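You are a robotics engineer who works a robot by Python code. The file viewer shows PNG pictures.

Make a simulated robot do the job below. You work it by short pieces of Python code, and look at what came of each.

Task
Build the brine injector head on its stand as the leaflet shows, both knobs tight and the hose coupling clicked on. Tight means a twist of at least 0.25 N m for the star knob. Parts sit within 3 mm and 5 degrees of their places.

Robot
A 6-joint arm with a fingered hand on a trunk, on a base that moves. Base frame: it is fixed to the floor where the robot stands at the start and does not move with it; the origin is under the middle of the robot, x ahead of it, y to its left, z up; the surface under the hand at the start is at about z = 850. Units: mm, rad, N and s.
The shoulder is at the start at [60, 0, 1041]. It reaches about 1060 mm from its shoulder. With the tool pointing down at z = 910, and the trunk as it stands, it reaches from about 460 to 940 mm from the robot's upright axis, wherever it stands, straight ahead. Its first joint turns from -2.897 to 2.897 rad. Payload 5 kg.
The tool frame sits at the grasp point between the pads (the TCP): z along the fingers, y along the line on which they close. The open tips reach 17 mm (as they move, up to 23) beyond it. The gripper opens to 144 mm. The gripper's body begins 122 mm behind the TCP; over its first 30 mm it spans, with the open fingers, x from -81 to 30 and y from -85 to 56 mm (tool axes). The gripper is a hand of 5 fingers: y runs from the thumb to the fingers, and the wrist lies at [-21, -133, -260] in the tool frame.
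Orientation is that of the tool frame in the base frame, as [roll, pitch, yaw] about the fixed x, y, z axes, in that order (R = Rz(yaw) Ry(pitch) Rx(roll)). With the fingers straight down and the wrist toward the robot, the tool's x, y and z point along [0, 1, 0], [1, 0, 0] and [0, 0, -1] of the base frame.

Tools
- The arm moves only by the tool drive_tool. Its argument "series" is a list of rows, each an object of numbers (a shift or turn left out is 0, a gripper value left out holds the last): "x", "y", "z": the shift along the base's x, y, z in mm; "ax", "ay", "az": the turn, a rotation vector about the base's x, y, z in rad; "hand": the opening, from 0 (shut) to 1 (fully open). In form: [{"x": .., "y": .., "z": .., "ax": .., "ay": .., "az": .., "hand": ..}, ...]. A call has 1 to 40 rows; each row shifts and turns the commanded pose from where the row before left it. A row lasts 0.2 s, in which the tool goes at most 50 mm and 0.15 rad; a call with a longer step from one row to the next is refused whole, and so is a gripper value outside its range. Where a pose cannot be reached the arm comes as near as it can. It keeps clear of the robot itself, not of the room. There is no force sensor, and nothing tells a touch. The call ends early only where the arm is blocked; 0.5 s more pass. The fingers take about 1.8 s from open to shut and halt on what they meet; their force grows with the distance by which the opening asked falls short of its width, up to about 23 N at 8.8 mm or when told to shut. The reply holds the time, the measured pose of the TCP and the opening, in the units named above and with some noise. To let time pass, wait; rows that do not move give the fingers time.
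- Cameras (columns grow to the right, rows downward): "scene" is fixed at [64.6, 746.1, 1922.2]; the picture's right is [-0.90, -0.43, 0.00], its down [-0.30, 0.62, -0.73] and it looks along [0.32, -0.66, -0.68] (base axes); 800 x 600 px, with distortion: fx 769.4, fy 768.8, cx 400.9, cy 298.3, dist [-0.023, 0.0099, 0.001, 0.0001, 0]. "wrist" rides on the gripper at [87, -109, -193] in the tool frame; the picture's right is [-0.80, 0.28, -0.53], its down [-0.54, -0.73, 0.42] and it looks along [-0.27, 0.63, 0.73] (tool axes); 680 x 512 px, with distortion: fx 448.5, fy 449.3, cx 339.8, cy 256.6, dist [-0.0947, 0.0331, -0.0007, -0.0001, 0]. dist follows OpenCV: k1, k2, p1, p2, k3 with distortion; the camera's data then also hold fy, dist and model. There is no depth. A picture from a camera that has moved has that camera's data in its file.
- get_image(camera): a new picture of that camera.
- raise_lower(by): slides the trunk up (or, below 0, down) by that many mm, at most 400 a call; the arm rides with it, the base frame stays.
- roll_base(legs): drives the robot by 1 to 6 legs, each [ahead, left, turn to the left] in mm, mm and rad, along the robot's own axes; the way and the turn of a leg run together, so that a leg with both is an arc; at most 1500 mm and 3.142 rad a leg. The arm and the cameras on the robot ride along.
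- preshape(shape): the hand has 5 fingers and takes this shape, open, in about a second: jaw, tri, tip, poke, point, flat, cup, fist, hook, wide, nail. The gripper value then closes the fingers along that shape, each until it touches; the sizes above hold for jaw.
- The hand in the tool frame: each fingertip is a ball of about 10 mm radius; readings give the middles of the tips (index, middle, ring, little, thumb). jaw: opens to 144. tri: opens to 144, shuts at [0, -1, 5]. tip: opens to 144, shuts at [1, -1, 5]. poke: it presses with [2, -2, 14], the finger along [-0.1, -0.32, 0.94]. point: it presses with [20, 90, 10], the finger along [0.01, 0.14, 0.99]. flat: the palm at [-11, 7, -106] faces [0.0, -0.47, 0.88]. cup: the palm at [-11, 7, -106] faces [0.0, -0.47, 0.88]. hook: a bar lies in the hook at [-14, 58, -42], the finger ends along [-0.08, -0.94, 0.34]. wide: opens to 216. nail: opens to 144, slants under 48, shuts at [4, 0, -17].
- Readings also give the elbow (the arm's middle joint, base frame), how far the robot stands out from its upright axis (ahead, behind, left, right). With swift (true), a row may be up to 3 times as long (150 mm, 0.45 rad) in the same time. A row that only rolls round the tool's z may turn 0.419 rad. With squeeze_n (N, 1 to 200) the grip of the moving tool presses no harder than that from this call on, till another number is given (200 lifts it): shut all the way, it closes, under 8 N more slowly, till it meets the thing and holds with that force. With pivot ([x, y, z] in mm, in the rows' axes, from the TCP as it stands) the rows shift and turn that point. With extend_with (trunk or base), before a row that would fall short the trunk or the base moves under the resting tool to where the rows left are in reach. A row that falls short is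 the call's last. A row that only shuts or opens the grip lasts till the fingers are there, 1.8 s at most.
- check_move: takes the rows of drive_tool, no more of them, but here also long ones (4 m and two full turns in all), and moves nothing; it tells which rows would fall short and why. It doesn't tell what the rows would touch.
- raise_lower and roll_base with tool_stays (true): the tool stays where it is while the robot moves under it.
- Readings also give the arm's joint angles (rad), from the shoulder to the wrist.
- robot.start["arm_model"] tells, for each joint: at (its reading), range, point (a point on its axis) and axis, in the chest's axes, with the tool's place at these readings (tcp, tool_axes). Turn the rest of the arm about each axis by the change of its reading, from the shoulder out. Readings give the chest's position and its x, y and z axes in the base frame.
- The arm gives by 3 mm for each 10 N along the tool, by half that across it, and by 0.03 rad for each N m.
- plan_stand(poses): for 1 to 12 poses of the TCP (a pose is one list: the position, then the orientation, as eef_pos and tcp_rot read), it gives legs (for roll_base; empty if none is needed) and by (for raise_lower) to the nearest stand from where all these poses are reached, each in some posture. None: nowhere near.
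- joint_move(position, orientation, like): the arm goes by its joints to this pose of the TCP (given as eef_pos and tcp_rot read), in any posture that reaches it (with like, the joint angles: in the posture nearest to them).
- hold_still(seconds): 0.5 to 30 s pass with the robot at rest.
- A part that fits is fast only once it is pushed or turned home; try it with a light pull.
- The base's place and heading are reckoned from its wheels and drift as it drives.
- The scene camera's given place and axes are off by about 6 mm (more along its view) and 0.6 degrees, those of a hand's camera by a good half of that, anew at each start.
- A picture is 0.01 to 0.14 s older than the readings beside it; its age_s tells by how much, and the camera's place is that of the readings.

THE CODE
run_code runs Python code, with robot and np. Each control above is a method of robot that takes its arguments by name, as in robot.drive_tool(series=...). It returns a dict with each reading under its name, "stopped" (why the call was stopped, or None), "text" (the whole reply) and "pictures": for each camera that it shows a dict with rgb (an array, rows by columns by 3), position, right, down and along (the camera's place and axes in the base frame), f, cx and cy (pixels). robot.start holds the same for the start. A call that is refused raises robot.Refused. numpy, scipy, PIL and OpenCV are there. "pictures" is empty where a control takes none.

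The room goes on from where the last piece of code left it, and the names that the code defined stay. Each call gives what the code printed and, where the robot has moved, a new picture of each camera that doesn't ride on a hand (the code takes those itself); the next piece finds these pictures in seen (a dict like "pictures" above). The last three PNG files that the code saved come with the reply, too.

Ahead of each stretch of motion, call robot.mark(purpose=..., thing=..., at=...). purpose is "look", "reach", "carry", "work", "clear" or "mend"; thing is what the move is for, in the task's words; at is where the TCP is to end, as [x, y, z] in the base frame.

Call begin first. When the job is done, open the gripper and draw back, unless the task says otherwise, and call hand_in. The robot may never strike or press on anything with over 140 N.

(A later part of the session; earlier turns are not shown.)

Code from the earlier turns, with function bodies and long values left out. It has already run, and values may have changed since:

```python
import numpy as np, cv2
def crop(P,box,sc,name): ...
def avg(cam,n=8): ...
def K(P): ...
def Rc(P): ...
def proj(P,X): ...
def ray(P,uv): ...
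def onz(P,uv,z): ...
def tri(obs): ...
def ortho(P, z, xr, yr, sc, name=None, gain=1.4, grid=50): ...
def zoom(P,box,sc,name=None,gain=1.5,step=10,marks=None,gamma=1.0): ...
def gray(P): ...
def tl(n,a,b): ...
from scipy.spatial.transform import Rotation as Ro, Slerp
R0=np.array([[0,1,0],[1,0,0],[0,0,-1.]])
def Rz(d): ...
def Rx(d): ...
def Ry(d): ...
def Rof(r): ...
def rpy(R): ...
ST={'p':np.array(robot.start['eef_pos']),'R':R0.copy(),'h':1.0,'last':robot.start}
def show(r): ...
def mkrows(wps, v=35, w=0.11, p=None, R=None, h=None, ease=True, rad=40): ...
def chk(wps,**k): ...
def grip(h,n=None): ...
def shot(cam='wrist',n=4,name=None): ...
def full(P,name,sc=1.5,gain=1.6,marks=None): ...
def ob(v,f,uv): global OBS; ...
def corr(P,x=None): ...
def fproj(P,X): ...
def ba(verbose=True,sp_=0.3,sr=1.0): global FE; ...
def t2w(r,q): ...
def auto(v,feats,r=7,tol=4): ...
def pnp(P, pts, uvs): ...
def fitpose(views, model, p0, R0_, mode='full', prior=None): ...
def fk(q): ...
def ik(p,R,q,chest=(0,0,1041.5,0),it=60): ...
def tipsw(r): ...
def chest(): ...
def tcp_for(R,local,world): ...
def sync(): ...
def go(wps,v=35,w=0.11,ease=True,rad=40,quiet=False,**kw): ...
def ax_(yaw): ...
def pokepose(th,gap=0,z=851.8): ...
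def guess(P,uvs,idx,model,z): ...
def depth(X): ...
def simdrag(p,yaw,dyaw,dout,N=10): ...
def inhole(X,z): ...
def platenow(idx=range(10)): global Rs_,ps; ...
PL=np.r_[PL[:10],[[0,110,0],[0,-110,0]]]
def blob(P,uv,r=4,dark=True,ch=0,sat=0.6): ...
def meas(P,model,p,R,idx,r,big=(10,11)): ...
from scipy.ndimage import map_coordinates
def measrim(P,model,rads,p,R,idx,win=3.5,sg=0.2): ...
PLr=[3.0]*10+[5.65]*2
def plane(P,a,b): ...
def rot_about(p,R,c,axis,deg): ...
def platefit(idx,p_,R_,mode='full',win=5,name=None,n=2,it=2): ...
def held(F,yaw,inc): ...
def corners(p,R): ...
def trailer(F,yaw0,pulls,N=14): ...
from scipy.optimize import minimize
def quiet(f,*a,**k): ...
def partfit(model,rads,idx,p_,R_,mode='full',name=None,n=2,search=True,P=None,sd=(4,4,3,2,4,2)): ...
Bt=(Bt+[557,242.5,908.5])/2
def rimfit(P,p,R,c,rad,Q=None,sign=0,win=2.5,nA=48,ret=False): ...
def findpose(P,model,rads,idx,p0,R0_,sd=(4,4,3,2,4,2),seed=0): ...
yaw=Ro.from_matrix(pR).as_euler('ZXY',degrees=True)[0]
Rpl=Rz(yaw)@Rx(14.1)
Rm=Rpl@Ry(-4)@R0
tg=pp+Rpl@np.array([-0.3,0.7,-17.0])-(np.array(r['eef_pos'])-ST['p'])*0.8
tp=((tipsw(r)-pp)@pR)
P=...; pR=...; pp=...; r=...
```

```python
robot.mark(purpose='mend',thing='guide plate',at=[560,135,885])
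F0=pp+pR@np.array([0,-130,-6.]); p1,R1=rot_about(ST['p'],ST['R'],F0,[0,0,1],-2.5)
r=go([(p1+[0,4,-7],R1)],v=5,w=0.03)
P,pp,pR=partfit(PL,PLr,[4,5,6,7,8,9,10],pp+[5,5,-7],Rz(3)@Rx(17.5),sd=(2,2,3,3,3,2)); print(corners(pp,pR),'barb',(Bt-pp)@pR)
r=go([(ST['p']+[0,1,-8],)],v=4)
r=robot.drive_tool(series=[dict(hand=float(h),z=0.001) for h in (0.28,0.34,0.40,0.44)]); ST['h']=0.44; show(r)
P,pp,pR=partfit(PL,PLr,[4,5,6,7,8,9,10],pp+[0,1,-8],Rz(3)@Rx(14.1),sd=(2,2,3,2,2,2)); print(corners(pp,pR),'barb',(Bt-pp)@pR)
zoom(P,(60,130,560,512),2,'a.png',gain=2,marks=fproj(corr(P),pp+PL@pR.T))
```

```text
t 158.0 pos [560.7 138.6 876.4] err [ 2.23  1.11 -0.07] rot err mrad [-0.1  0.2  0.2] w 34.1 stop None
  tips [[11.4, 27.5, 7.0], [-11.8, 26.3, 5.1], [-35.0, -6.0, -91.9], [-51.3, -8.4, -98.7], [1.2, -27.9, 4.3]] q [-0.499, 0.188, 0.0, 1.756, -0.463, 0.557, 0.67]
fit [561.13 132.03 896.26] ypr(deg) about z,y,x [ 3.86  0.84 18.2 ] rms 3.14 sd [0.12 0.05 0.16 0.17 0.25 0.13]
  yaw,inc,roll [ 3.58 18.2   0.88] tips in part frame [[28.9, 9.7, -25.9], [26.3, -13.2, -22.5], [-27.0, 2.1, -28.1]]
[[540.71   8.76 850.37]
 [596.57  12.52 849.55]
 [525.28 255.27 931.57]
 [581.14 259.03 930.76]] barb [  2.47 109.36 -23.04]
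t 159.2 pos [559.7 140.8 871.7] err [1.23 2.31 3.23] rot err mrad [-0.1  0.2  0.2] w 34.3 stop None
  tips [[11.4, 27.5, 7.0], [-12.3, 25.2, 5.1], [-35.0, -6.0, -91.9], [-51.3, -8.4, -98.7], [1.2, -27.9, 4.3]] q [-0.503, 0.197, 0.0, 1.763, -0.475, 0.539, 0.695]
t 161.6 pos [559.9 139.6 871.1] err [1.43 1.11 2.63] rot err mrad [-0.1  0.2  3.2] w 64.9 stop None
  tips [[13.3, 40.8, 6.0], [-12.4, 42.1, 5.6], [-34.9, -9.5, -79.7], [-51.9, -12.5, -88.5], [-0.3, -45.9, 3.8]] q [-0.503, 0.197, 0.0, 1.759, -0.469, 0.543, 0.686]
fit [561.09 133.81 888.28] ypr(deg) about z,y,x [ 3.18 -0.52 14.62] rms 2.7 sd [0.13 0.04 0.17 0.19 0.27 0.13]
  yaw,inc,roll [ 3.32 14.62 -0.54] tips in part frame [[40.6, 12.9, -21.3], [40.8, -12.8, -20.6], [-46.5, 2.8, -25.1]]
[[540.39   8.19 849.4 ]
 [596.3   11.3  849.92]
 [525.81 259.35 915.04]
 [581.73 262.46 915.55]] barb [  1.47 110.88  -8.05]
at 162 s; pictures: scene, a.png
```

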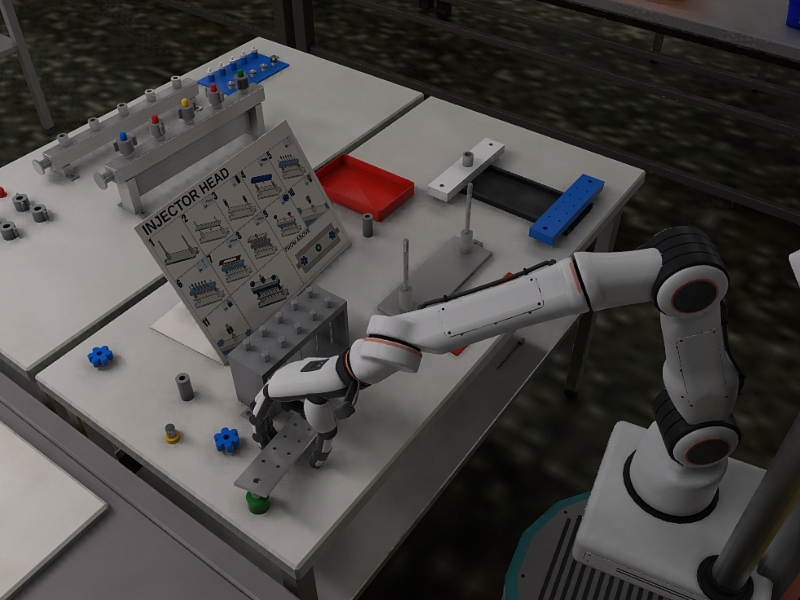

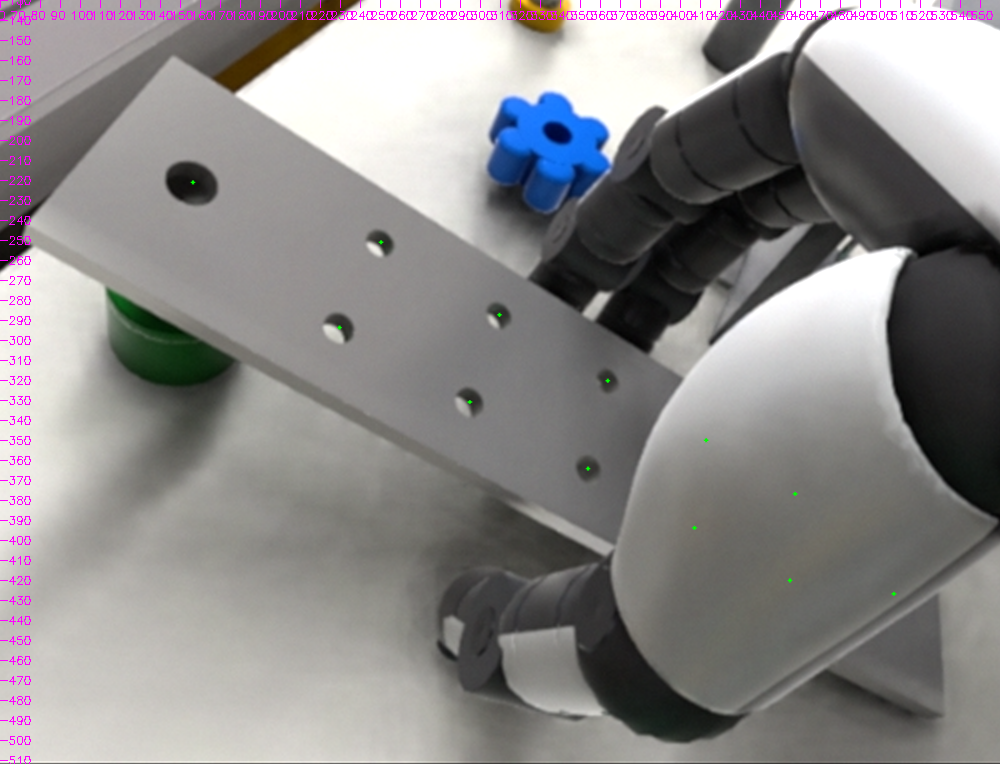

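```python
def holefit(P,p,R,c,rad,th=6.0,Q=None,win=3.0,blur=0.95,ret=False):
    Q=corr(P) if Q is None else Q; g=P['fl'].astype(np.float32)
    A=np.linspace(0,2*np.pi,40,endpoint=False); circ=rad*np.c_[np.cos(A),np.sin(A),0*A]
    top=fproj(Q,p+(c+circ)@R.T); bot=fproj(Q,p+(c+circ-[0,0,th])@R.T); c0=fproj(Q,p+R@c)[0]
    m=int(win+4); x0,y0=np.floor(top.min(0)).astype(int)-m; x1,y1=np.ceil(top.max(0)).astype(int)+m+1; s=8; H_,W_=(y1-y0)*s,(x1-x0)*s
    def mask(poly):
        im=np.zeros((H_,W_),np.uint8); cv2.fillPoly(im,[np.round(((poly-[x0,y0]+0.5)*s-0.5)*16).astype(np.int32)],1,cv2.LINE_8,4); return im.astype(np.float32)
    Ma=mask(top); Mb=mask(bot)*Ma; yy,xx=np.mgrid[:H_,:W_]; X=((xx+0.5)/s-0.5+x0-c0[0]).astype(np.float32); Y=((yy+0.5)/s-0.5+y0-c0[1]).astype(np.float32); r_=np.abs(top-c0).max(); Mw=Ma-Mb
    B=[cv2.GaussianBlur(b.astype(np.float32),(0,0),blur*s) for b in (Mw,Mw*X/r_,Mw*Y/r_,Mw*X*X/r_**2,Mw*X*Y/r_**2,Mw*Y*Y/r_**2,Mb,Mb*X/r_,Mb*Y/r_)]
    out=cv2.GaussianBlur(1-Ma,(0,0),blur*s); B+=[out,out*X/r_,out*Y/r_]
    reg=cv2.dilate(Ma.astype(np.uint8),cv2.getStructuringElement(cv2.MORPH_ELLIPSE,(7*s+1,7*s+1)))[s//2::s,s//2::s]>0
    Bm=np.array([cv2.resize(b,None,fx=1/s,fy=1/s,interpolation=cv2.INTER_AREA)[reg] for b in B]).T
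    py,px=np.nonzero(reg); px=px+x0; py=py+y0; Pi=np.linalg.solve(Bm.T@Bm+1e-2*np.eye(Bm.shape[1]),Bm.T)
    ch=g[...,0]
    def cost(o,order=1):
        v=map_coordinates(ch,[py+o[1],px+o[0]],order=order,mode='nearest'); res=v-Bm@(Pi@v); return (res**2).mean()/(v.var()+1)
    gs=np.arange(-win,win+.01,0.5); O=np.array(np.meshgrid(gs,gs)).reshape(2,-1).T; o=O[np.argmin([cost(o) for o in O])]
    sres=minimize(cost,o,method='Nelder-Mead',options=dict(xatol=0.02,fatol=1e-6,initial_simplex=[o,o+[.3,0],o+[0,.3]]))
    return (c0+sres.x,sres.fun) if ret else c0+sres.x
THK={'th':6.0}
def measrim(P,model,rads,p,R,idx,win=3.5,sg=0.2):
    return (corr(P),list(idx),[holefit(P,p,R,model[i],rads[i],THK['th'],win=win) for i in idx],sg)
P,pp,pR=partfit(PL,PLr,[4,5,6,7,8,9,10],pp,pR,search=False,P=P); print(corners(pp,pR))
robot.mark(purpose='reach',thing='guide plate',at=[561,135,887])
yaw,inc,_=Ro.from_matrix(pR).as_euler('ZXY',degrees=True); Rpl=Rz(yaw)@Rx(inc); Rm=Rpl@Ry(-0.8)@R0
tg=pp+Rpl@np.array([0.6,0,-6+4.9])-[1.2,0.8,1.0]
r=go([(tg,Rm)],v=6,w=0.04)
P,pp,pR=partfit(PL,PLr,[4,5,6,7,8,9,10],pp,pR,search=False)
```

```text
fit [560.81 133.79 888.59] ypr(deg) about z,y,x [ 3.07 -0.42 14.26] rms 1.5 sd [0.13 0.04 0.17 0.19 0.27 0.13]
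  yaw,inc,roll [ 3.17 14.26 -0.43] tips in part frame [[40.9, 13.0, -21.5], [41.1, -12.7, -20.9], [-46.2, 2.8, -25.5]]
[[539.79   7.97 850.54]
 [595.71  10.96 850.95]
 [525.84 259.57 914.59]
 [581.76 262.57 915.  ]]
t 163.0 pos [561.8 133.3 887.9] err [1.6  0.01 1.38] rot err mrad [-0.8 -1.6 -2.6] w 63.8 stop None
  tips [[13.3, 40.8, 6.0], [-12.4, 42.1, 5.6], [-34.9, -9.5, -79.7], [-51.9, -12.5, -88.5], [0.1, -44.1, 4.5]] q [-0.461, 0.206, 0.0, 1.689, -0.29, 0.639, 0.414]
fit [559.3  133.98 887.96] ypr(deg) about z,y,x [ 3.6   1.39 14.27] rms 1.99 sd [0.13 0.05 0.22 0.23 0.32 0.14]
  yaw,inc,roll [ 3.25 14.26  1.43] tips in part frame [[43.5, 12.3, -4.1], [44.7, -13.4, -3.6], [-41.4, -0.6, -6.1]]
at 163 s; pictures: scene
```

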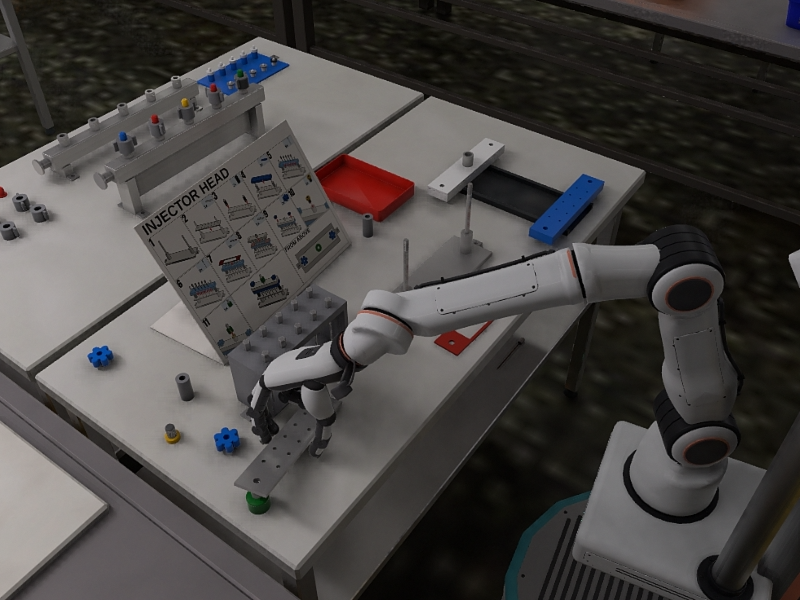

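```python
idx=[4,5,6,7,8,9,10]
for bl,th,dr in ((0.95,6,0),(0.7,6,0),(1.2,6,0),(0.95,5,0),(0.95,7,0),(0.95,6,-0.25),(0.95,6,0.25)):
    o=[holefit(P,pp,pR,PL[i],PLr[i]+dr,th,blur=bl,win=2,ret=True) for i in idx]
    print(bl,th,dr,np.round([x[1]*100 for x in o],2)); p_,R_=fitpose([(corr(P),idx,[x[0] for x in o],0.2)],PL,pp,pR,'full')
    if bl==0.95 and th==6 and dr==0: print((np.array([x[0] for x in o])-fproj(corr(P),p_+PL[idx]@R_.T)).round(2).tolist())
zoom(P,(125,205,375,395),5,'a.png',gain=2,marks=[x[0] for x in o])
```

```text
0.95 6 0 [5.26 4.8  4.22 3.21 4.67 5.41 3.93]
fit [559.32 133.99 887.93] ypr(deg) about z,y,x [ 3.65  1.54 14.29] rms 1.93 sd [0.13 0.05 0.22 0.23 0.32 0.13]
[[0.39, -0.52], [-0.33, 0.32], [-0.32, 0.33], [0.54, -0.51], [-0.22, 0.34], [-0.33, 0.44], [0.27, -0.41]]
0.7 6 0 [6.95 6.88 5.75 4.18 6.36 7.62 4.19]
fit [559.45 134.08 887.58] ypr(deg) about z,y,x [ 3.91  1.89 14.68] rms 1.79 sd [0.13 0.05 0.21 0.23 0.32 0.13]
1.2 6 0 [4.02 3.7  3.42 2.69 3.7  3.9  3.95]
fit [559.3  133.99 887.95] ypr(deg) about z,y,x [ 3.59  1.4  14.24] rms 1.99 sd [0.13 0.05 0.22 0.23 0.32 0.13]
0.95 5 0 [3.5  4.76 4.23 2.04 4.57 5.51 4.64]
fit [559.4  133.99 887.79] ypr(deg) about z,y,x [ 3.61  1.46 14.53] rms 1.51 sd [0.13 0.05 0.22 0.23 0.32 0.14]
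0.95 7 0 [5.32 5.72 4.67 4.37 4.72 5.13 3.34]
fit [559.44 134.08 887.48] ypr(deg) about z,y,x [ 3.45  0.48 14.71] rms 1.11 sd [0.13 0.05 0.21 0.23 0.33 0.14]
0.95 6 -0.25 [ 5.72 10.51  4.6   5.9   6.44  8.74  4.08]
fit [559.18 134.1  887.63] ypr(deg) about z,y,x [ 3.89  2.25 14.74] rms 1.77 sd [0.13 0.05 0.21 0.22 0.31 0.13]
0.95 6 0.25 [3.2  2.03 3.26 1.56 3.35 3.   5.3 ]
fit [559.46 133.91 887.95] ypr(deg) about z,y,x [ 3.29  0.06 14.33] rms 1.31 sd [0.13 0.05 0.22 0.23 0.33 0.14]
at 163 s; pictures: a.png
```

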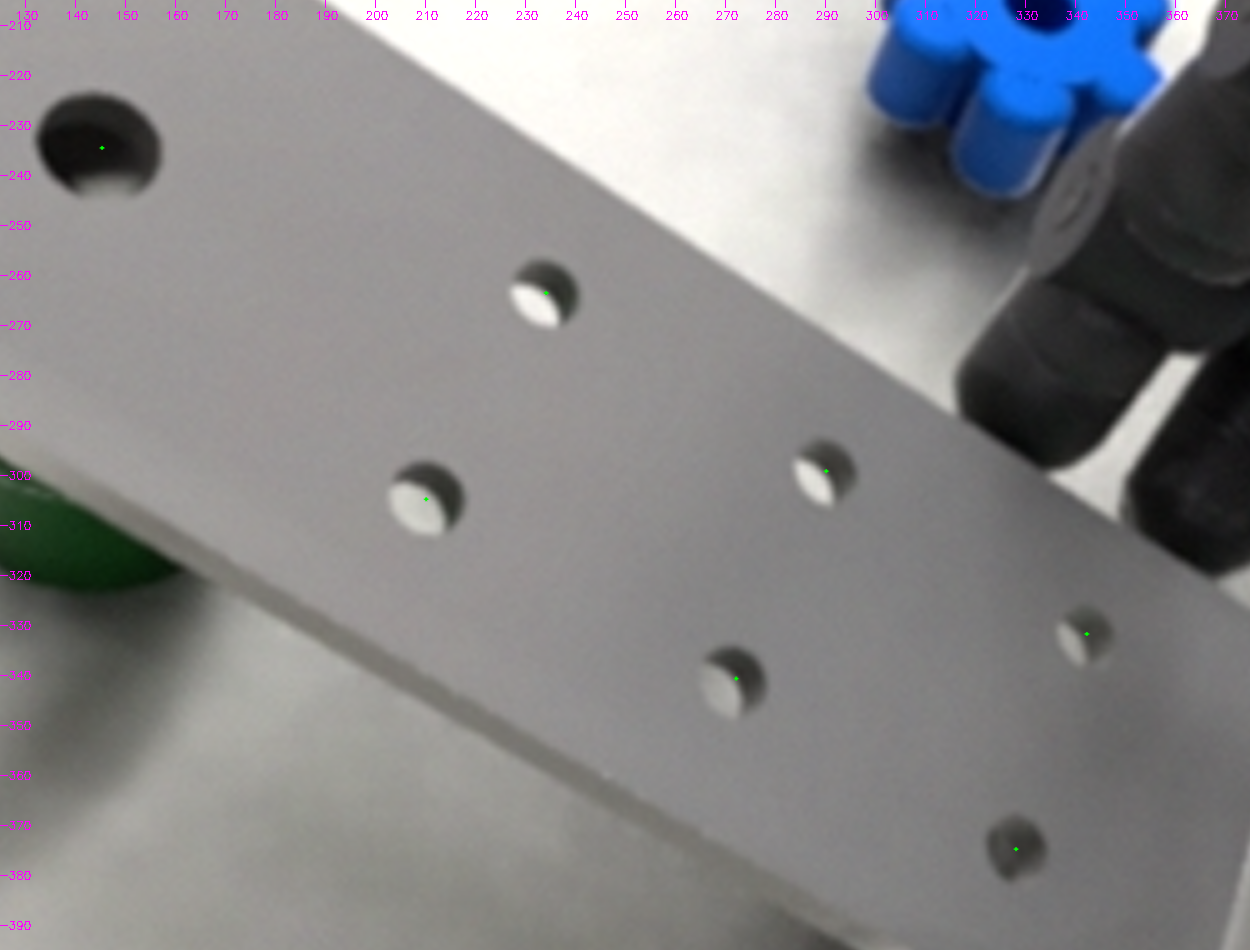

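```python
for rs,rb,th in ((3.4,5.5,6),(3.5,5.5,6),(3.6,5.4,6),(3.5,5.75,6),(3.5,5.5,5),(3.5,5.5,7)):
    o=[holefit(P,pp,pR,PL[i],rs if i<10 else rb,th,blur=0.85,win=2,ret=True) for i in idx]
    print(rs,rb,th,np.round([x[1]*100 for x in o],2)); p_,R_=fitpose([(corr(P),idx,[x[0] for x in o],0.2)],PL,pp,pR,'full')
PLr=[3.5]*10+[5.5]*2
P,pp,pR=partfit(PL,PLr,idx,pp,pR,search=False,P=P)
```

```text
3.4 5.5 6 [2.6  1.15 2.24 1.13 2.4  2.23 3.88]
fit [559.33 133.92 888.25] ypr(deg) about z,y,x [ 3.44  0.45 14.54] rms 0.84 sd [0.13 0.05 0.21 0.23 0.33 0.14]
3.5 5.5 6 [1.93 0.77 1.4  0.98 1.57 1.51 3.88]
fit [559.23 133.88 888.44] ypr(deg) about z,y,x [ 3.41  0.49 14.46] rms 0.72 sd [0.13 0.05 0.21 0.23 0.33 0.14]
3.6 5.4 6 [1.37 0.64 0.68 0.91 0.98 1.11 4.2 ]
fit [559.16 133.88 888.55] ypr(deg) about z,y,x [ 3.38  0.5  14.43] rms 0.63 sd [0.13 0.05 0.21 0.23 0.33 0.14]
3.5 5.75 6 [1.93 0.77 1.4  0.98 1.57 1.51 4.51]
fit [559.33 133.86 888.27] ypr(deg) about z,y,x [ 3.33  0.45 14.33] rms 0.78 sd [0.13 0.05 0.22 0.23 0.33 0.14]
3.5 5.5 5 [0.98 0.71 0.5  0.57 0.26 0.46 4.52]
fit [559.04 133.95 888.25] ypr(deg) about z,y,x [ 3.2   0.26 14.35] rms 0.33 sd [0.13 0.05 0.22 0.23 0.33 0.14]
3.5 5.5 7 [5.2  1.35 5.   2.99 4.98 3.22 3.32]
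fit [559.47 133.9  888.41] ypr(deg) about z,y,x [ 3.73  0.2  14.72] rms 2.45 sd [0.13 0.05 0.21 0.23 0.33 0.14]
fit [559.31 133.9  888.2 ] ypr(deg) about z,y,x [ 3.43 -0.26 14.81] rms 0.95 sd [0.13 0.05 0.21 0.23 0.33 0.14]
  yaw,inc,roll [ 3.5  14.81 -0.27] tips in part frame [[43.4, 12.1, -5.7], [44.5, -13.6, -5.0], [-41.6, -0.4, -5.2]]
at 163 s; pictures: none, as the robot has not moved
```

```python
THK['th']=5.0
def corners(p,R): return np.array([p+R@[sx*28,sy*130,-THK['th']] for sy in(-1,1) for sx in(-1,1)])
robot.mark(purpose='carry',thing='guide plate',at=[519,-368,914])
r=robot.drive_tool(series=[dict(x=-0.8,hand=0.39),dict(z=0.001,hand=0.35),dict(z=0.001,hand=0.312)]); ST['h']=0.312; ST['p']=ST['p']+[-0.8,0,0]; show(r)
r=robot.hold_still(seconds=0.8); show(r)
P,pp,pR=partfit(PL,PLr,idx,pp,pR,search=False); print(corners(pp,pR))
tp=((tipsw(r)-pp)@pR)
if r['width']>47 and tp[[0,1,4],2].max()<-2.5:
    r=go([(ST['p']+[0,0,12],)],v=4)
    P,pp,pR=partfit(PL,PLr,idx,pp+[0,0,12],pR,sd=(2,2,2,3,2,2)); print(corners(pp,pR))
zoom(P,(60,130,560,512),2,'a.png',gain=2,marks=fproj(corr(P),pp+PL@pR.T))
```

```text
t 164.5 pos [560.7 133.1 887.8] err [ 1.3  -0.19  1.28] rot err mrad [-0.7 -2.6 -2.8] w 50.5 stop None
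  tips [[13.3, 36.0, 6.6], [-12.9, 36.6, 5.1], [-35.1, -9.0, -87.7], [-51.4, -10.5, -96.2], [-0.5, -36.2, 4.2]] q [-0.461, 0.204, 0.0, 1.693, -0.291, 0.637, 0.417]
t 165.3 pos [560.9 132.9 888. ] err [ 1.5  -0.39  1.48] rot err mrad [ 1.3 -2.5 -3.8] w 50.0 stop None
  tips [[13.3, 36.0, 6.6], [-12.1, 35.9, 5.8], [-35.6, -6.5, -93.1], [-51.8, -8.0, -100.6], [-0.5, -36.2, 4.2]] q [-0.463, 0.204, 0.0, 1.693, -0.293, 0.637, 0.421]
fit [558.84 134.46 890.6 ] ypr(deg) about z,y,x [ 3.11  0.53 13.92] rms 0.76 sd [0.13 0.04 0.22 0.23 0.33 0.14]
  yaw,inc,roll [ 2.98 13.92  0.55] tips in part frame [[38.2, 11.1, -7.7], [38.0, -14.3, -7.1], [-34.1, -2.7, -7.3]]
[[537.33   8.13 854.74]
 [593.24  11.17 854.22]
 [524.21 260.15 917.28]
 [580.13 263.19 916.76]]
t 166.7 pos [561.5 134.4 899.6] err [2.1  1.11 1.08] rot err mrad [-1.7 -2.6 -1.8] w 49.7 stop None
  tips [[11.7, 34.4, 7.1], [-12.2, 35.6, 5.3], [-35.6, -6.5, -93.1], [-51.8, -8.0, -100.6], [-0.5, -36.2, 4.2]] q [-0.463, 0.199, 0.0, 1.67, -0.297, 0.67, 0.405]
fit [560.26 134.91 898.11] ypr(deg) about z,y,x [ 3.8  -2.13 16.98] rms 0.56 sd [0.12 0.05 0.2  0.24 0.33 0.15]
  yaw,inc,roll [ 4.45 16.97 -2.23] tips in part frame [[35.8, 10.4, -6.7], [36.5, -13.4, -3.7], [-35.0, -0.1, -2.1]]
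[[542.08  10.56 854.35]
 [597.92  14.27 856.44]
 [522.77 258.49 930.23]
 [578.6  262.2  932.31]]
at 167 s; pictures: scene, a.png
```

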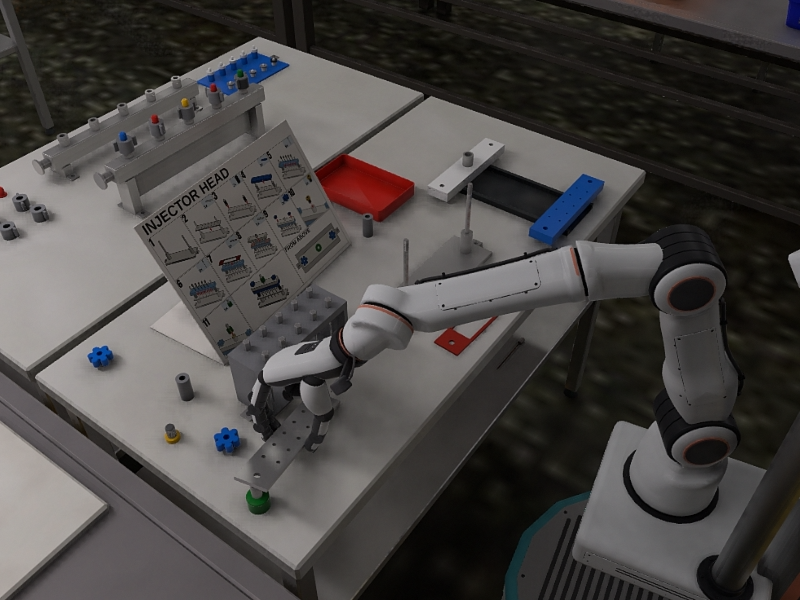

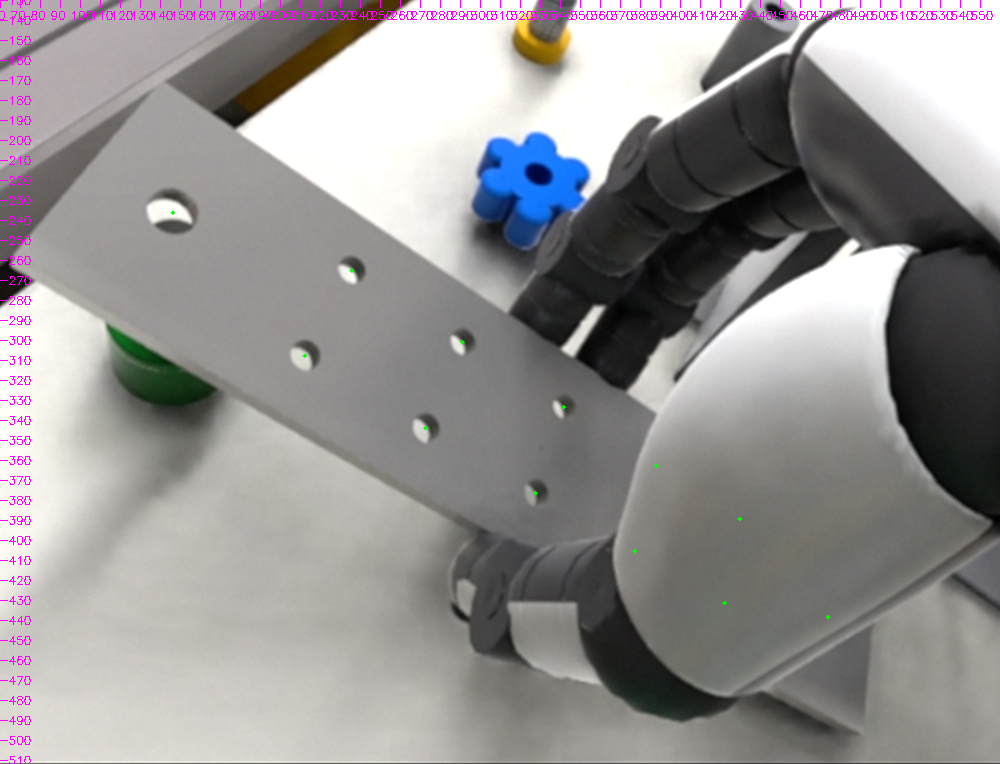

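```python
P=shot(n=3); S_=shot('scene',4)
for k in range(2): P,pp,pR=partfit(PL,PLr,idx,pp,pR,search=False,P=P)
print(corners(pp,pR))
allc=np.array([[sx*28,sy*130,z] for sy in(-1,1) for sx in(-1,1) for z in (0,-5)])
zoom(P,(420,420,530,510),7,'a.png',gain=2.2,marks=fproj(corr(P),pp+allc@pR.T))
zoom(S_,(225,380,355,520),7,'b.png',gain=1.8,marks=fproj(corr(S_),pp-[0.5,2.5,0.3]+np.r_[allc,PL]@pR.T))
```

```text
fit [560.37 134.9  898.18] ypr(deg) about z,y,x [ 3.83 -2.36 16.97] rms 0.78 sd [0.12 0.05 0.2  0.24 0.33 0.15]
  yaw,inc,roll [ 4.55 16.96 -2.47] tips in part frame [[35.7, 10.4, -6.8], [36.4, -13.4, -3.9], [-35.1, -0.0, -2.0]]
fit [560.34 134.88 898.24] ypr(deg) about z,y,x [ 3.82 -2.36 16.93] rms 0.79 sd [0.12 0.05 0.2  0.24 0.33 0.15]
  yaw,inc,roll [ 4.54 16.91 -2.46] tips in part frame [[35.7, 10.4, -6.9], [36.4, -13.4, -4.0], [-35.1, -0.0, -2.1]]
[[542.36  10.5  854.49]
 [598.19  14.22 856.79]
 [522.69 258.47 930.13]
 [578.52 262.2  932.43]]
at 167 s; pictures: a.png, b.png
```

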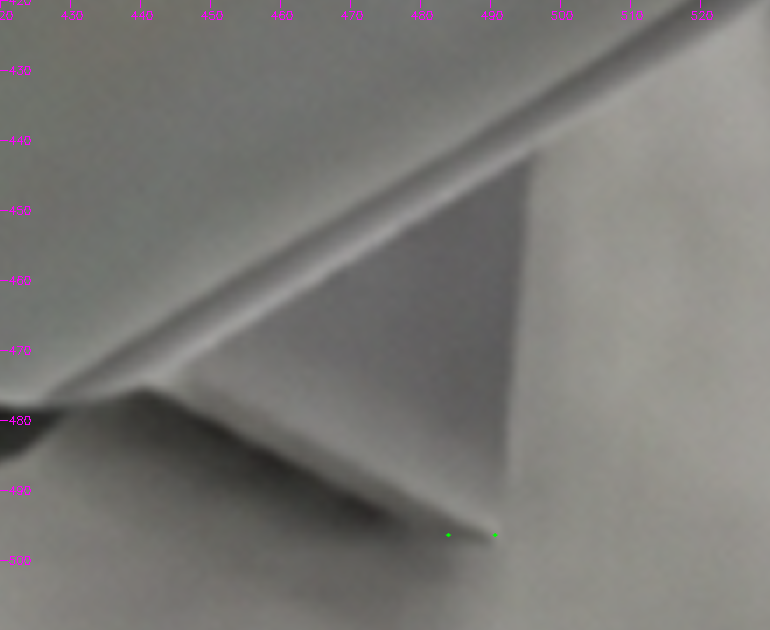

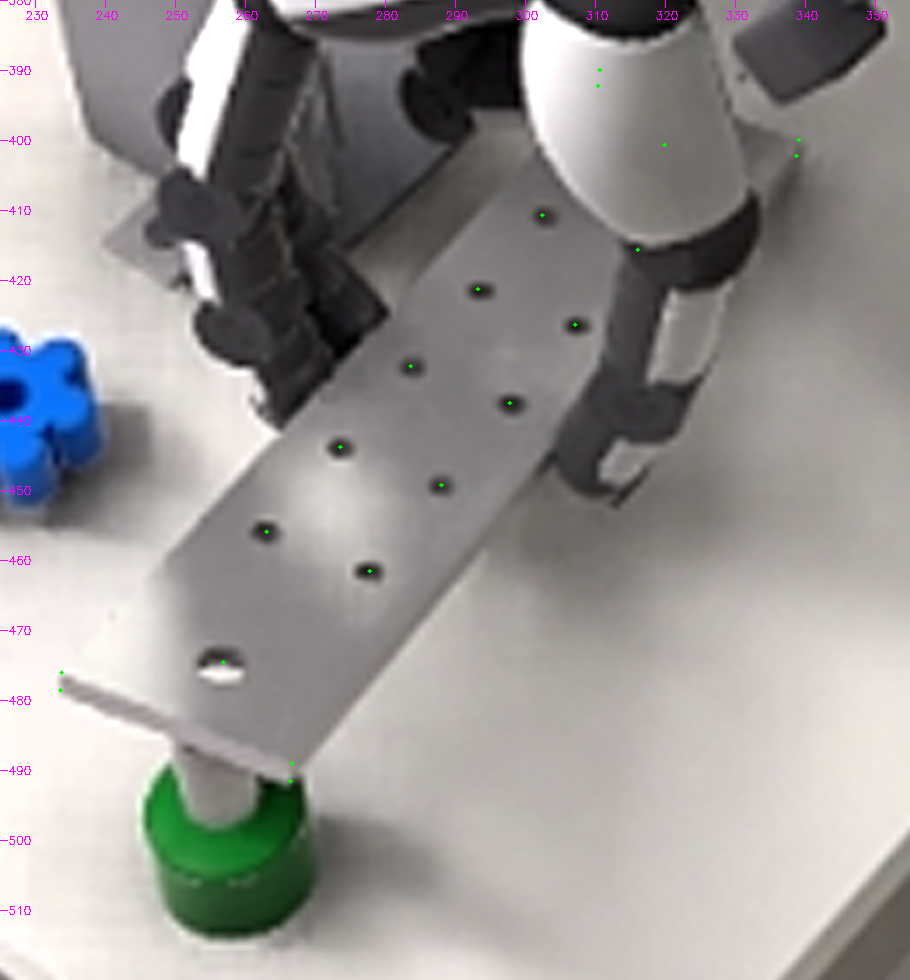

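```python
r=go([(ST['p']+[0,0,8],)],v=4)
P,pp,pR=partfit(PL,PLr,idx,pp+[0,0,7],pR,sd=(2,2,2,3,2,2)); print(corners(pp,pR))
def intool(P,p,R):
    Q=corr(P); Rcam=Rc(Q).T; return Rcam.T@(p-Q['position']),Rcam.T@R
zoom(P,(60,130,560,512),2,'a.png',gain=2,marks=fproj(corr(P),pp+PL@pR.T))
```

```text
t 167.7 pos [561.5 133.8 907.6] err [2.1  0.51 1.08] rot err mrad [-1.8 -0.7 -1.3] w 49.7 stop None
  tips [[11.7, 34.4, 7.1], [-12.2, 35.6, 5.3], [-35.6, -6.5, -93.1], [-51.8, -8.0, -100.6], [0.2, -37.4, 4.2]] q [-0.463, 0.197, 0.0, 1.651, -0.298, 0.695, 0.391]
fit [563.17 134.36 903.89] ypr(deg) about z,y,x [ 2.99 -3.05 18.84] rms 3.81 sd [0.12 0.05 0.2  0.24 0.33 0.16]
  yaw,inc,roll [ 4.03 18.81 -3.23] tips in part frame [[32.7, 11.4, -5.5], [33.7, -12.3, -1.8], [-39.0, 1.2, 0.9]]
[[544.07  11.77 855.76]
 [599.91  14.69 858.74]
 [526.77 257.28 939.58]
 [582.61 260.2  942.56]]
at 168 s; pictures: scene, a.png
```

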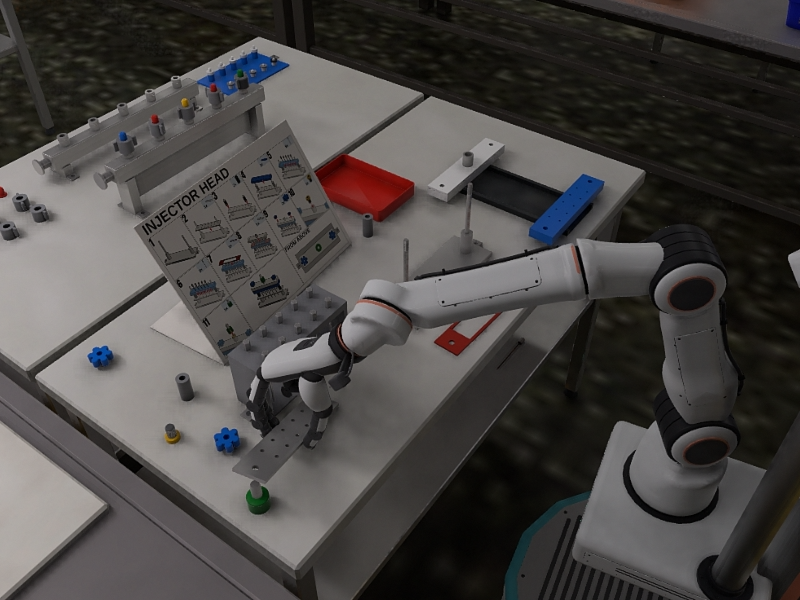

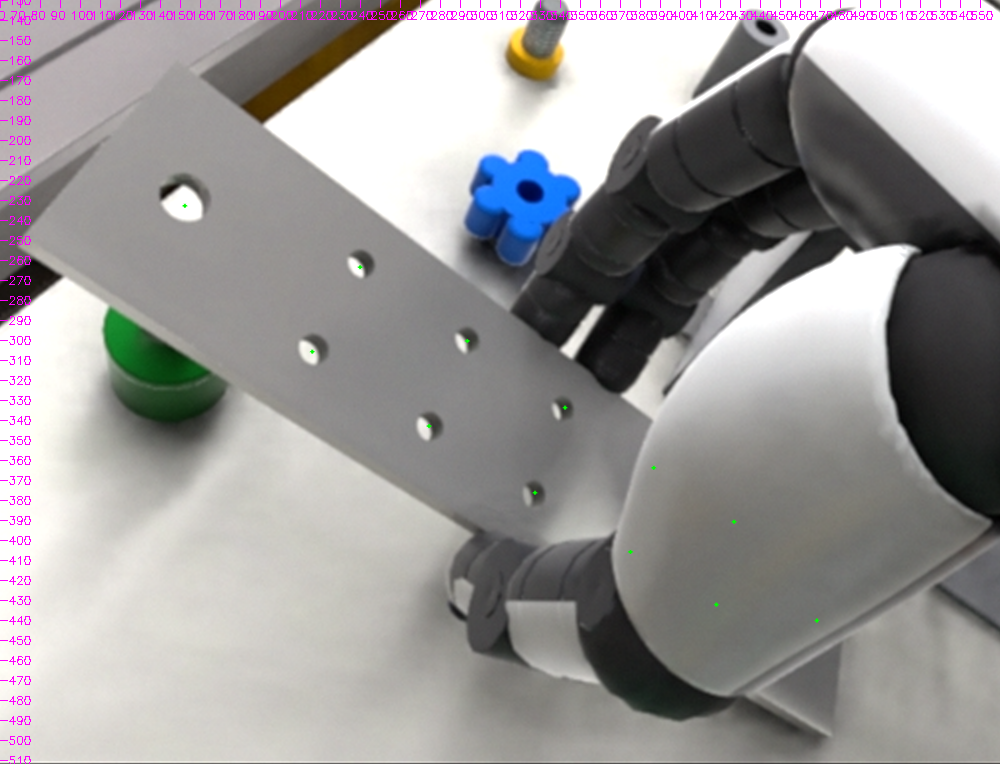

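```python
P,pp,pR=partfit(PL,PLr,[4,5,6,7,8,9],pp,Rz(4)@Rx(20),search=False,P=P); print(corners(pp,pR))
robot.mark(purpose='mend',thing='guide plate',at=[560,134,890])
r=go([(ST['p']+[0,0,-8],)],v=4)
P,pp,pR=partfit(PL,PLr,[4,5,6,7,8,9,10],pp-[0,0,8],Rz(4)@Rx(18),sd=(2,2,2,3,2,2)); print(corners(pp,pR))
zoom(P,(60,130,560,512),2,'a.png',gain=2,marks=fproj(corr(P),pp+PL@pR.T))
```

```text
fit [561.71 134.79 905.5 ] ypr(deg) about z,y,x [ 3.64 -2.14 21.48] rms 0.24 sd [0.2  0.07 0.33 0.27 0.31 0.18]
  yaw,inc,roll [ 4.48 21.46 -2.3 ] tips in part frame [[34.3, 9.9, -6.8], [35.1, -13.6, -2.0], [-37.7, 0.3, -1.2]]
[[543.29  14.23 852.23]
 [599.14  17.78 854.33]
 [524.4  255.46 947.37]
 [580.25 259.01 949.46]]
t 169.0 pos [560.9 134.3 899.9] err [1.5  1.01 1.38] rot err mrad [-1.7 -2.6 -1.8] w 49.7 stop None
  tips [[11.7, 34.4, 7.1], [-12.2, 35.6, 5.3], [-35.6, -6.5, -93.1], [-51.8, -8.0, -100.6], [0.2, -37.4, 4.2]] q [-0.461, 0.195, 0.0, 1.672, -0.295, 0.672, 0.401]
fit [560.13 133.93 897.88] ypr(deg) about z,y,x [ 3.71 -1.48 17.47] rms 1.15 sd [0.12 0.05 0.2  0.24 0.33 0.15]
  yaw,inc,roll [ 4.18 17.46 -1.55] tips in part frame [[35.4, 11.6, -6.1], [36.2, -12.2, -2.9], [-36.6, 1.5, -2.2]]
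[[541.26   9.94 853.39]
 [597.12  13.57 854.83]
 [523.19 257.3  931.4 ]
 [579.05 260.93 932.84]]
at 169 s; pictures: scene, a.png
```

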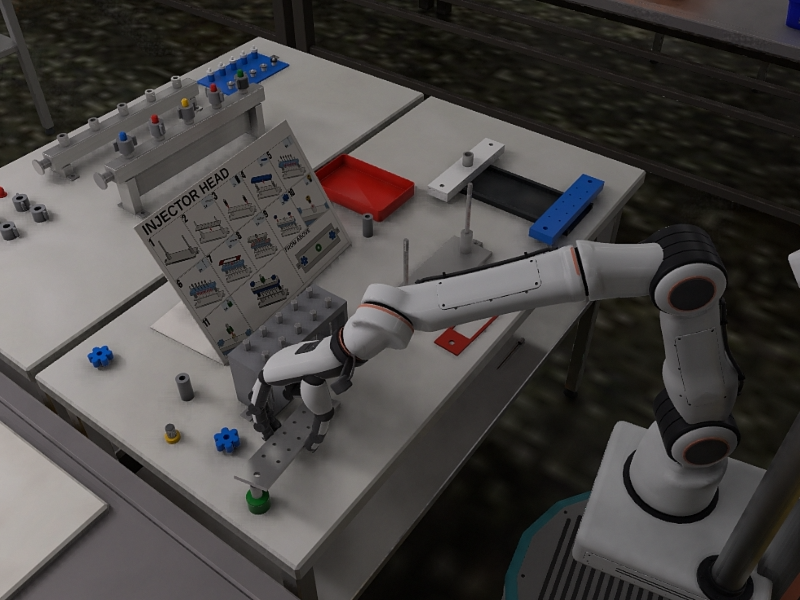

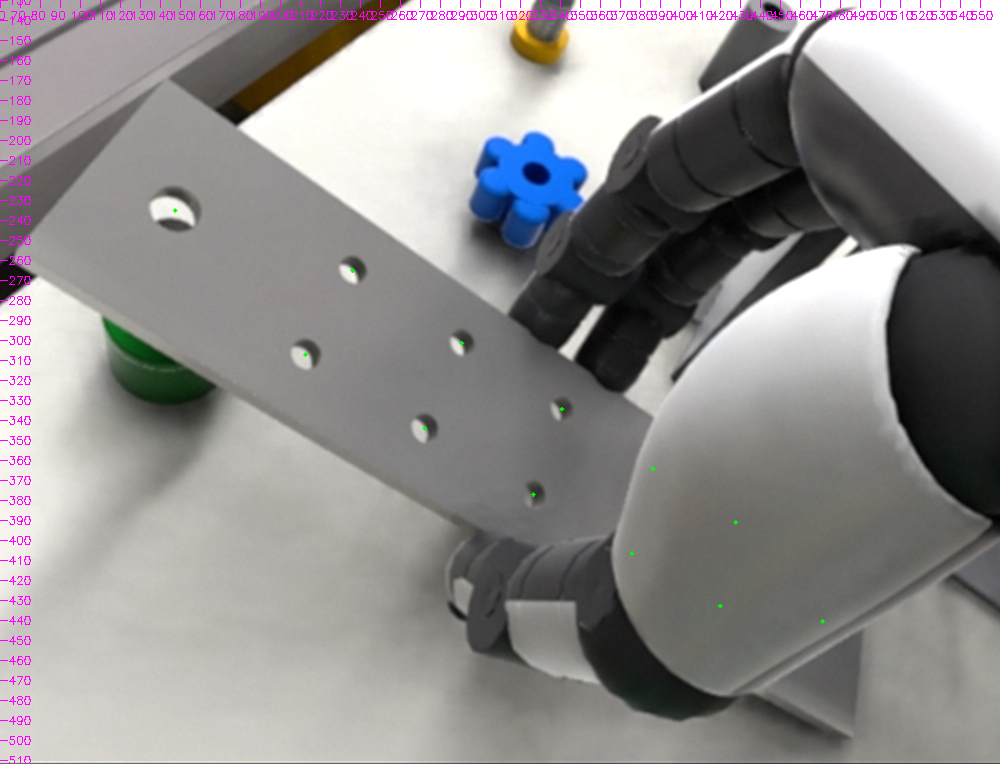

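```python
import inspect
print(ST['p'], rpy(ST['R']), ST['h'])
print({k:v for k,v in ST['last'].items() if k not in ('pictures','text')})
```

```text
[559.4  133.29 898.52] [3.1276300195738385, -0.24888259712408112, 1.626182611881406] 0.312
{'stopped': None, 't': 169.0, 'eef_pos': [560.9, 134.3, 899.9], 'tcp_rot': [3.125, -0.247, 1.625], 'width': 49.7, 'shape': 'tri', 'fingertips': [[11.7, 34.4, 7.1], [-12.2, 35.6, 5.3], [-35.6, -6.5, -93.1], [-51.8, -8.0, -100.6], [0.2, -37.4, 4.2]], 'joint angles': [-0.461, 0.195, 0.0, 1.672, -0.295, 0.672, 0.401], 'elbow': [64.2, -139.7, 1229.0], "joints allow a turn about the tool's z of": [1.571, -0.175], 'trunk travel left (down, up)': [-298.0, 292.0], 'robot x, y, heading': [-89.1, -190.0, 0.003], 'stands out': [741.0, 319.0, 364.0, 319.0], 'chest position': [-89.4, -188.2, 888.6], 'chest axes': [[1.0, 0.0026, -0.0012], [-0.0026, 1.0, -0.0012], [0.0012, 0.0012, 1.0]]}
at 169 s; pictures: none, as the robot has not moved
```

```python
S=shot('scene',3,'S_c2'); full(S,'s.png',1.6,1.3)
W=shot('wrist',3,'W_c2'); full(W,'w.png',1.6,1.5)
print(pp, pR)
```

```text
[560.13 133.93 897.88] [[ 1.   -0.07 -0.01]
 [ 0.06  0.95 -0.3 ]
 [ 0.03  0.3   0.95]]
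at 169 s; pictures: s.png, w.png
```

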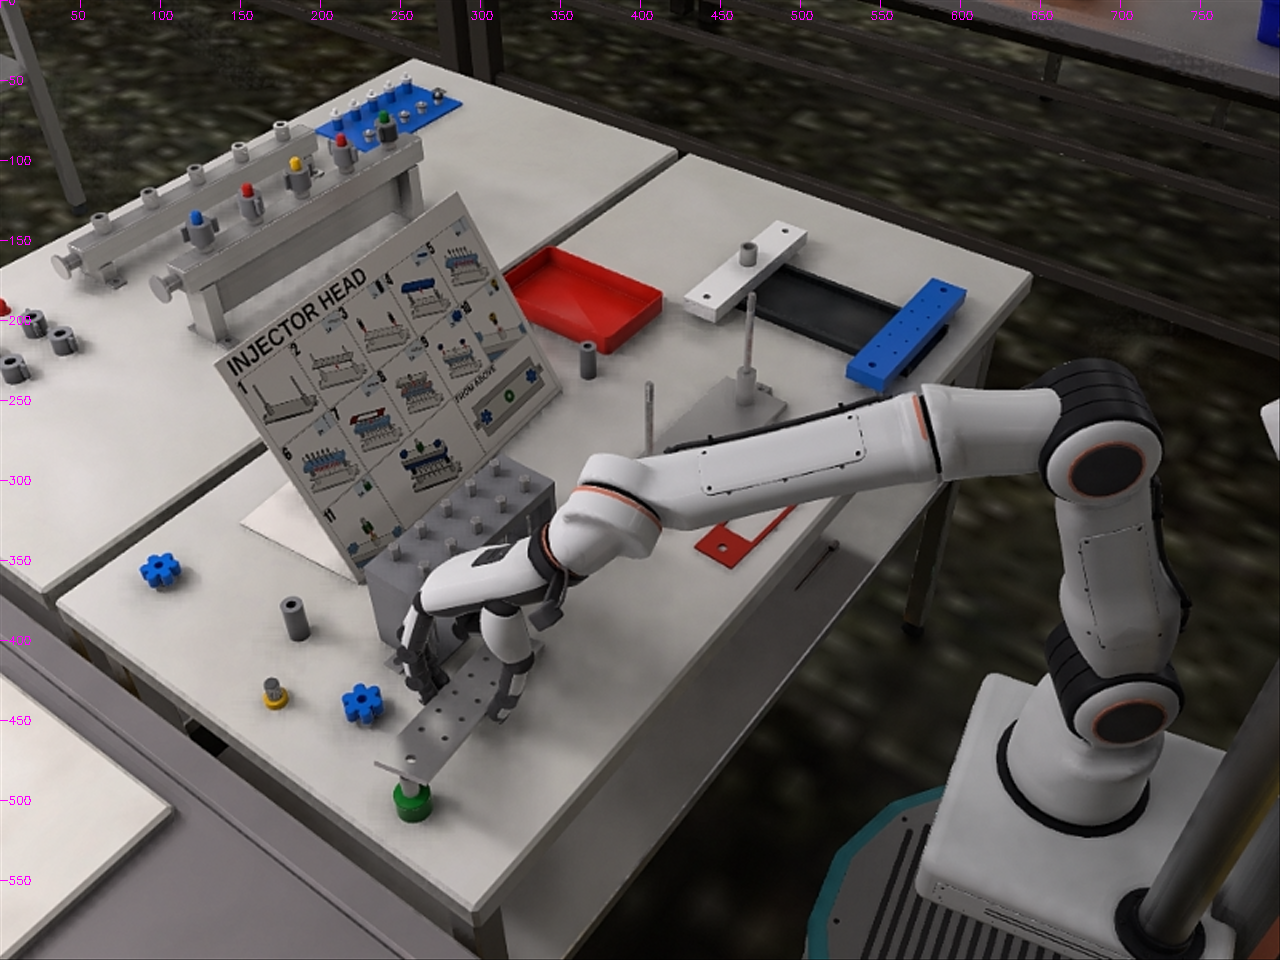

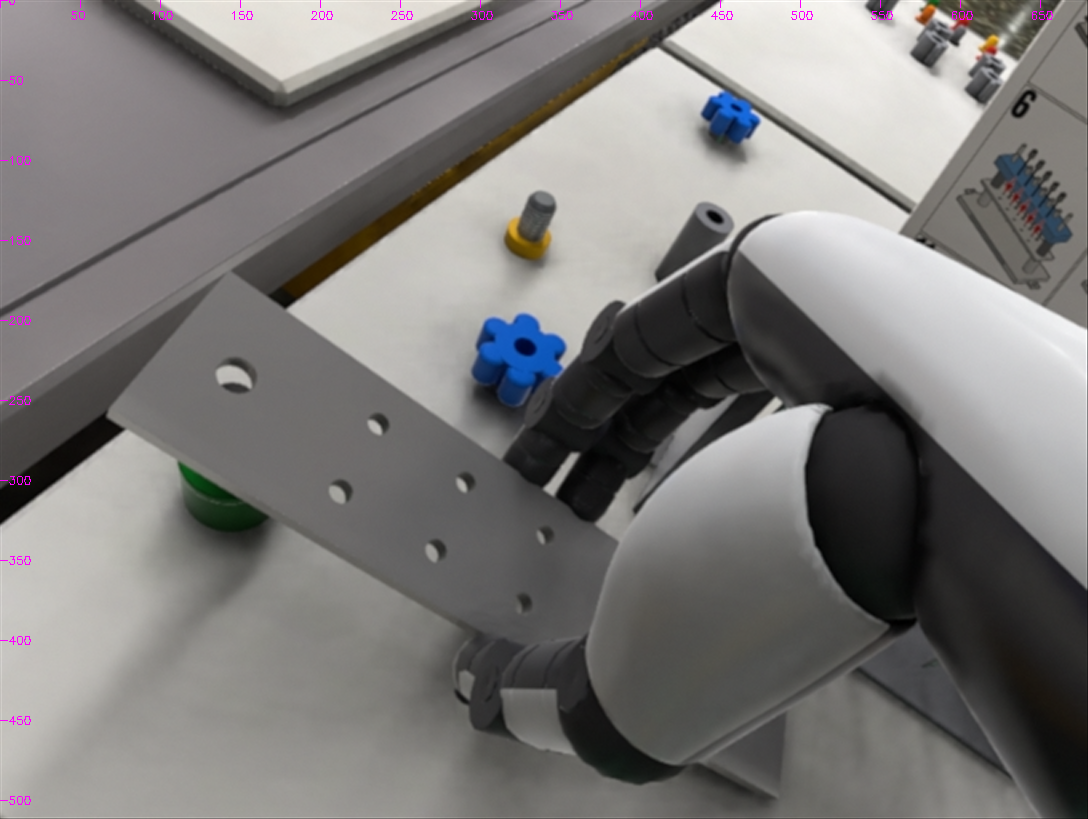

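```python
robot.mark(purpose='mend',thing='guide plate',at=[559.4,131,887])
p=ST['p']+[0,1.0,-11]
r=go([(p,None)],v=5)
P,p1,R1=partfit(PL,PLr,[4,5,6,7,8,9,10],pp+[0,1,-7],Rz(4.2)@Rx(14.3),name='Wd1')
print(p1, corners(p1,R1).round(1), Bt)
full(P,'w.png',1.6,1.5,marks=fproj(P,np.array([p1+R1@x for x in PL])))
```

```text
t 169.8 pos [561.  133.8 891.9] err [ 1.6  -0.49  4.38] rot err mrad [-1.7 -2.6 -1.8] w 50.0 stop None
  tips [[11.7, 34.4, 7.1], [-12.0, 35.6, 4.9], [-35.6, -6.5, -93.1], [-51.8, -8.0, -100.6], [1.6, -35.8, 4.3]] q [-0.464, 0.204, 0.0, 1.682, -0.297, 0.649, 0.417]
fit [558.76 136.31 889.39] ypr(deg) about z,y,x [ 3.87 -0.35 14.46] rms 0.91 sd [0.13 0.05 0.22 0.24 0.34 0.14]
  yaw,inc,roll [ 3.96 14.46 -0.36] tips in part frame [[36.7, 9.2, -3.6], [37.6, -14.5, -1.3], [-33.6, 0.1, -1.7]]
[558.76 136.31 889.39] [[539.5  10.1 851.9]
 [595.3  13.9 852.3]
 [522.1 261.3 916.8]
 [577.9 265.  917.2]] [556.3  243.04 908.5 ]
at 170 s; pictures: scene, w.png
```

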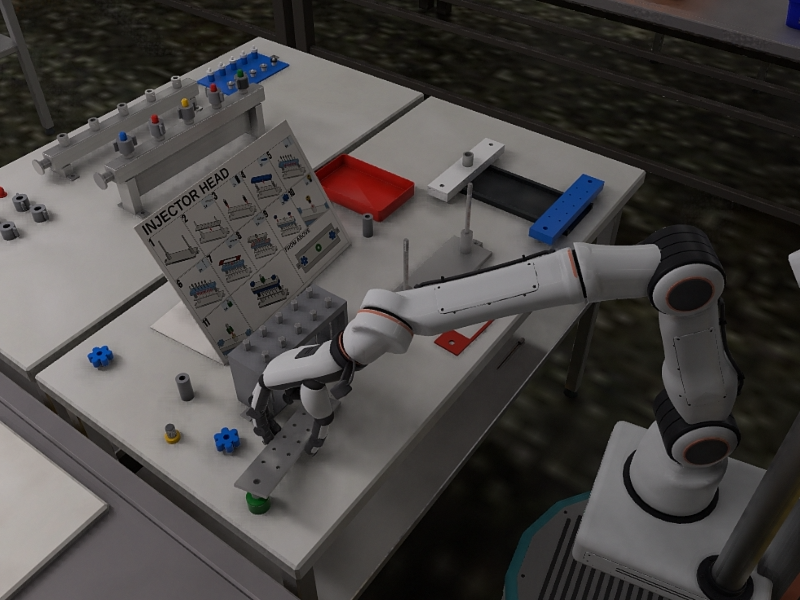

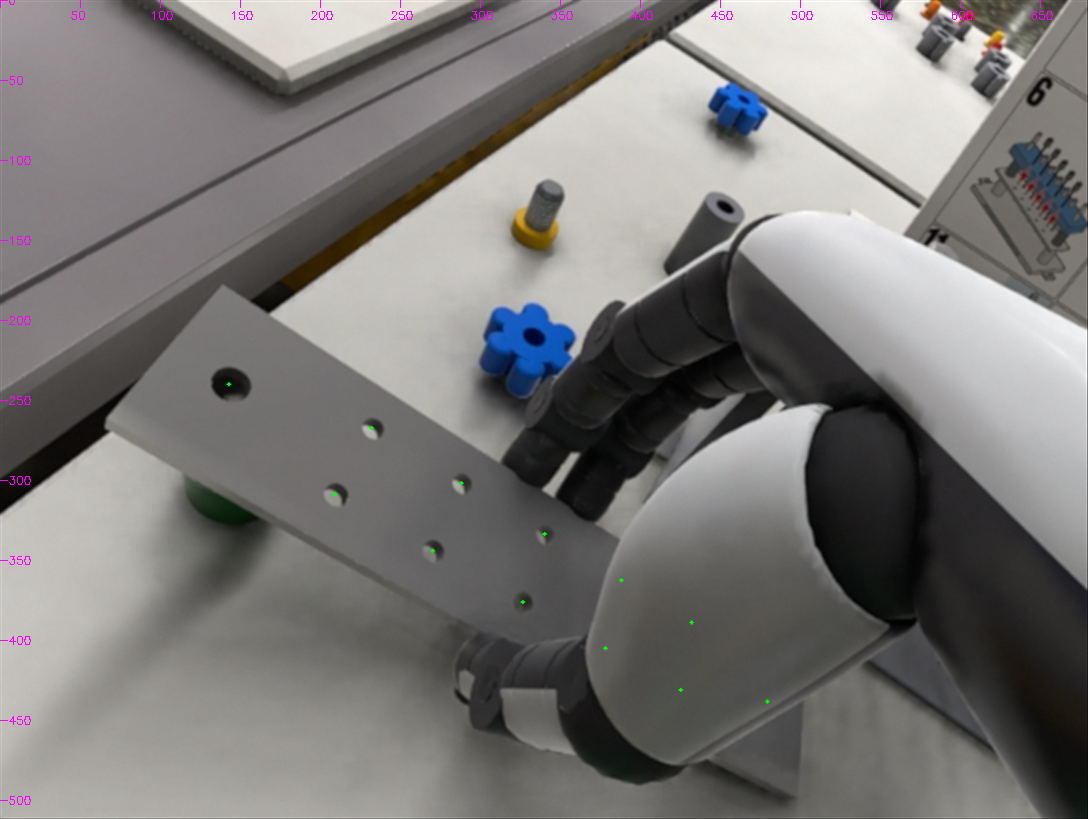

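```python
P=shot('wrist',6)
T=tipsw(P['r'])
edge=[p1+R1@[sx*28,s,z] for sx in(-1,1) for s in (-20,-10,0,10,20) for z in (0,)]
zoom(P,(270,240,420,460),6,'w.png',gain=2.6,marks=fproj(P,np.array(list(T[[0,1,4]])+edge)),gamma=0.8)
S=shot('scene',6); zoom(S,(230,370,350,470),9,'s.png',gain=2.2,gamma=0.8)
```

```text
at 170 s; pictures: w.png, s.png
```

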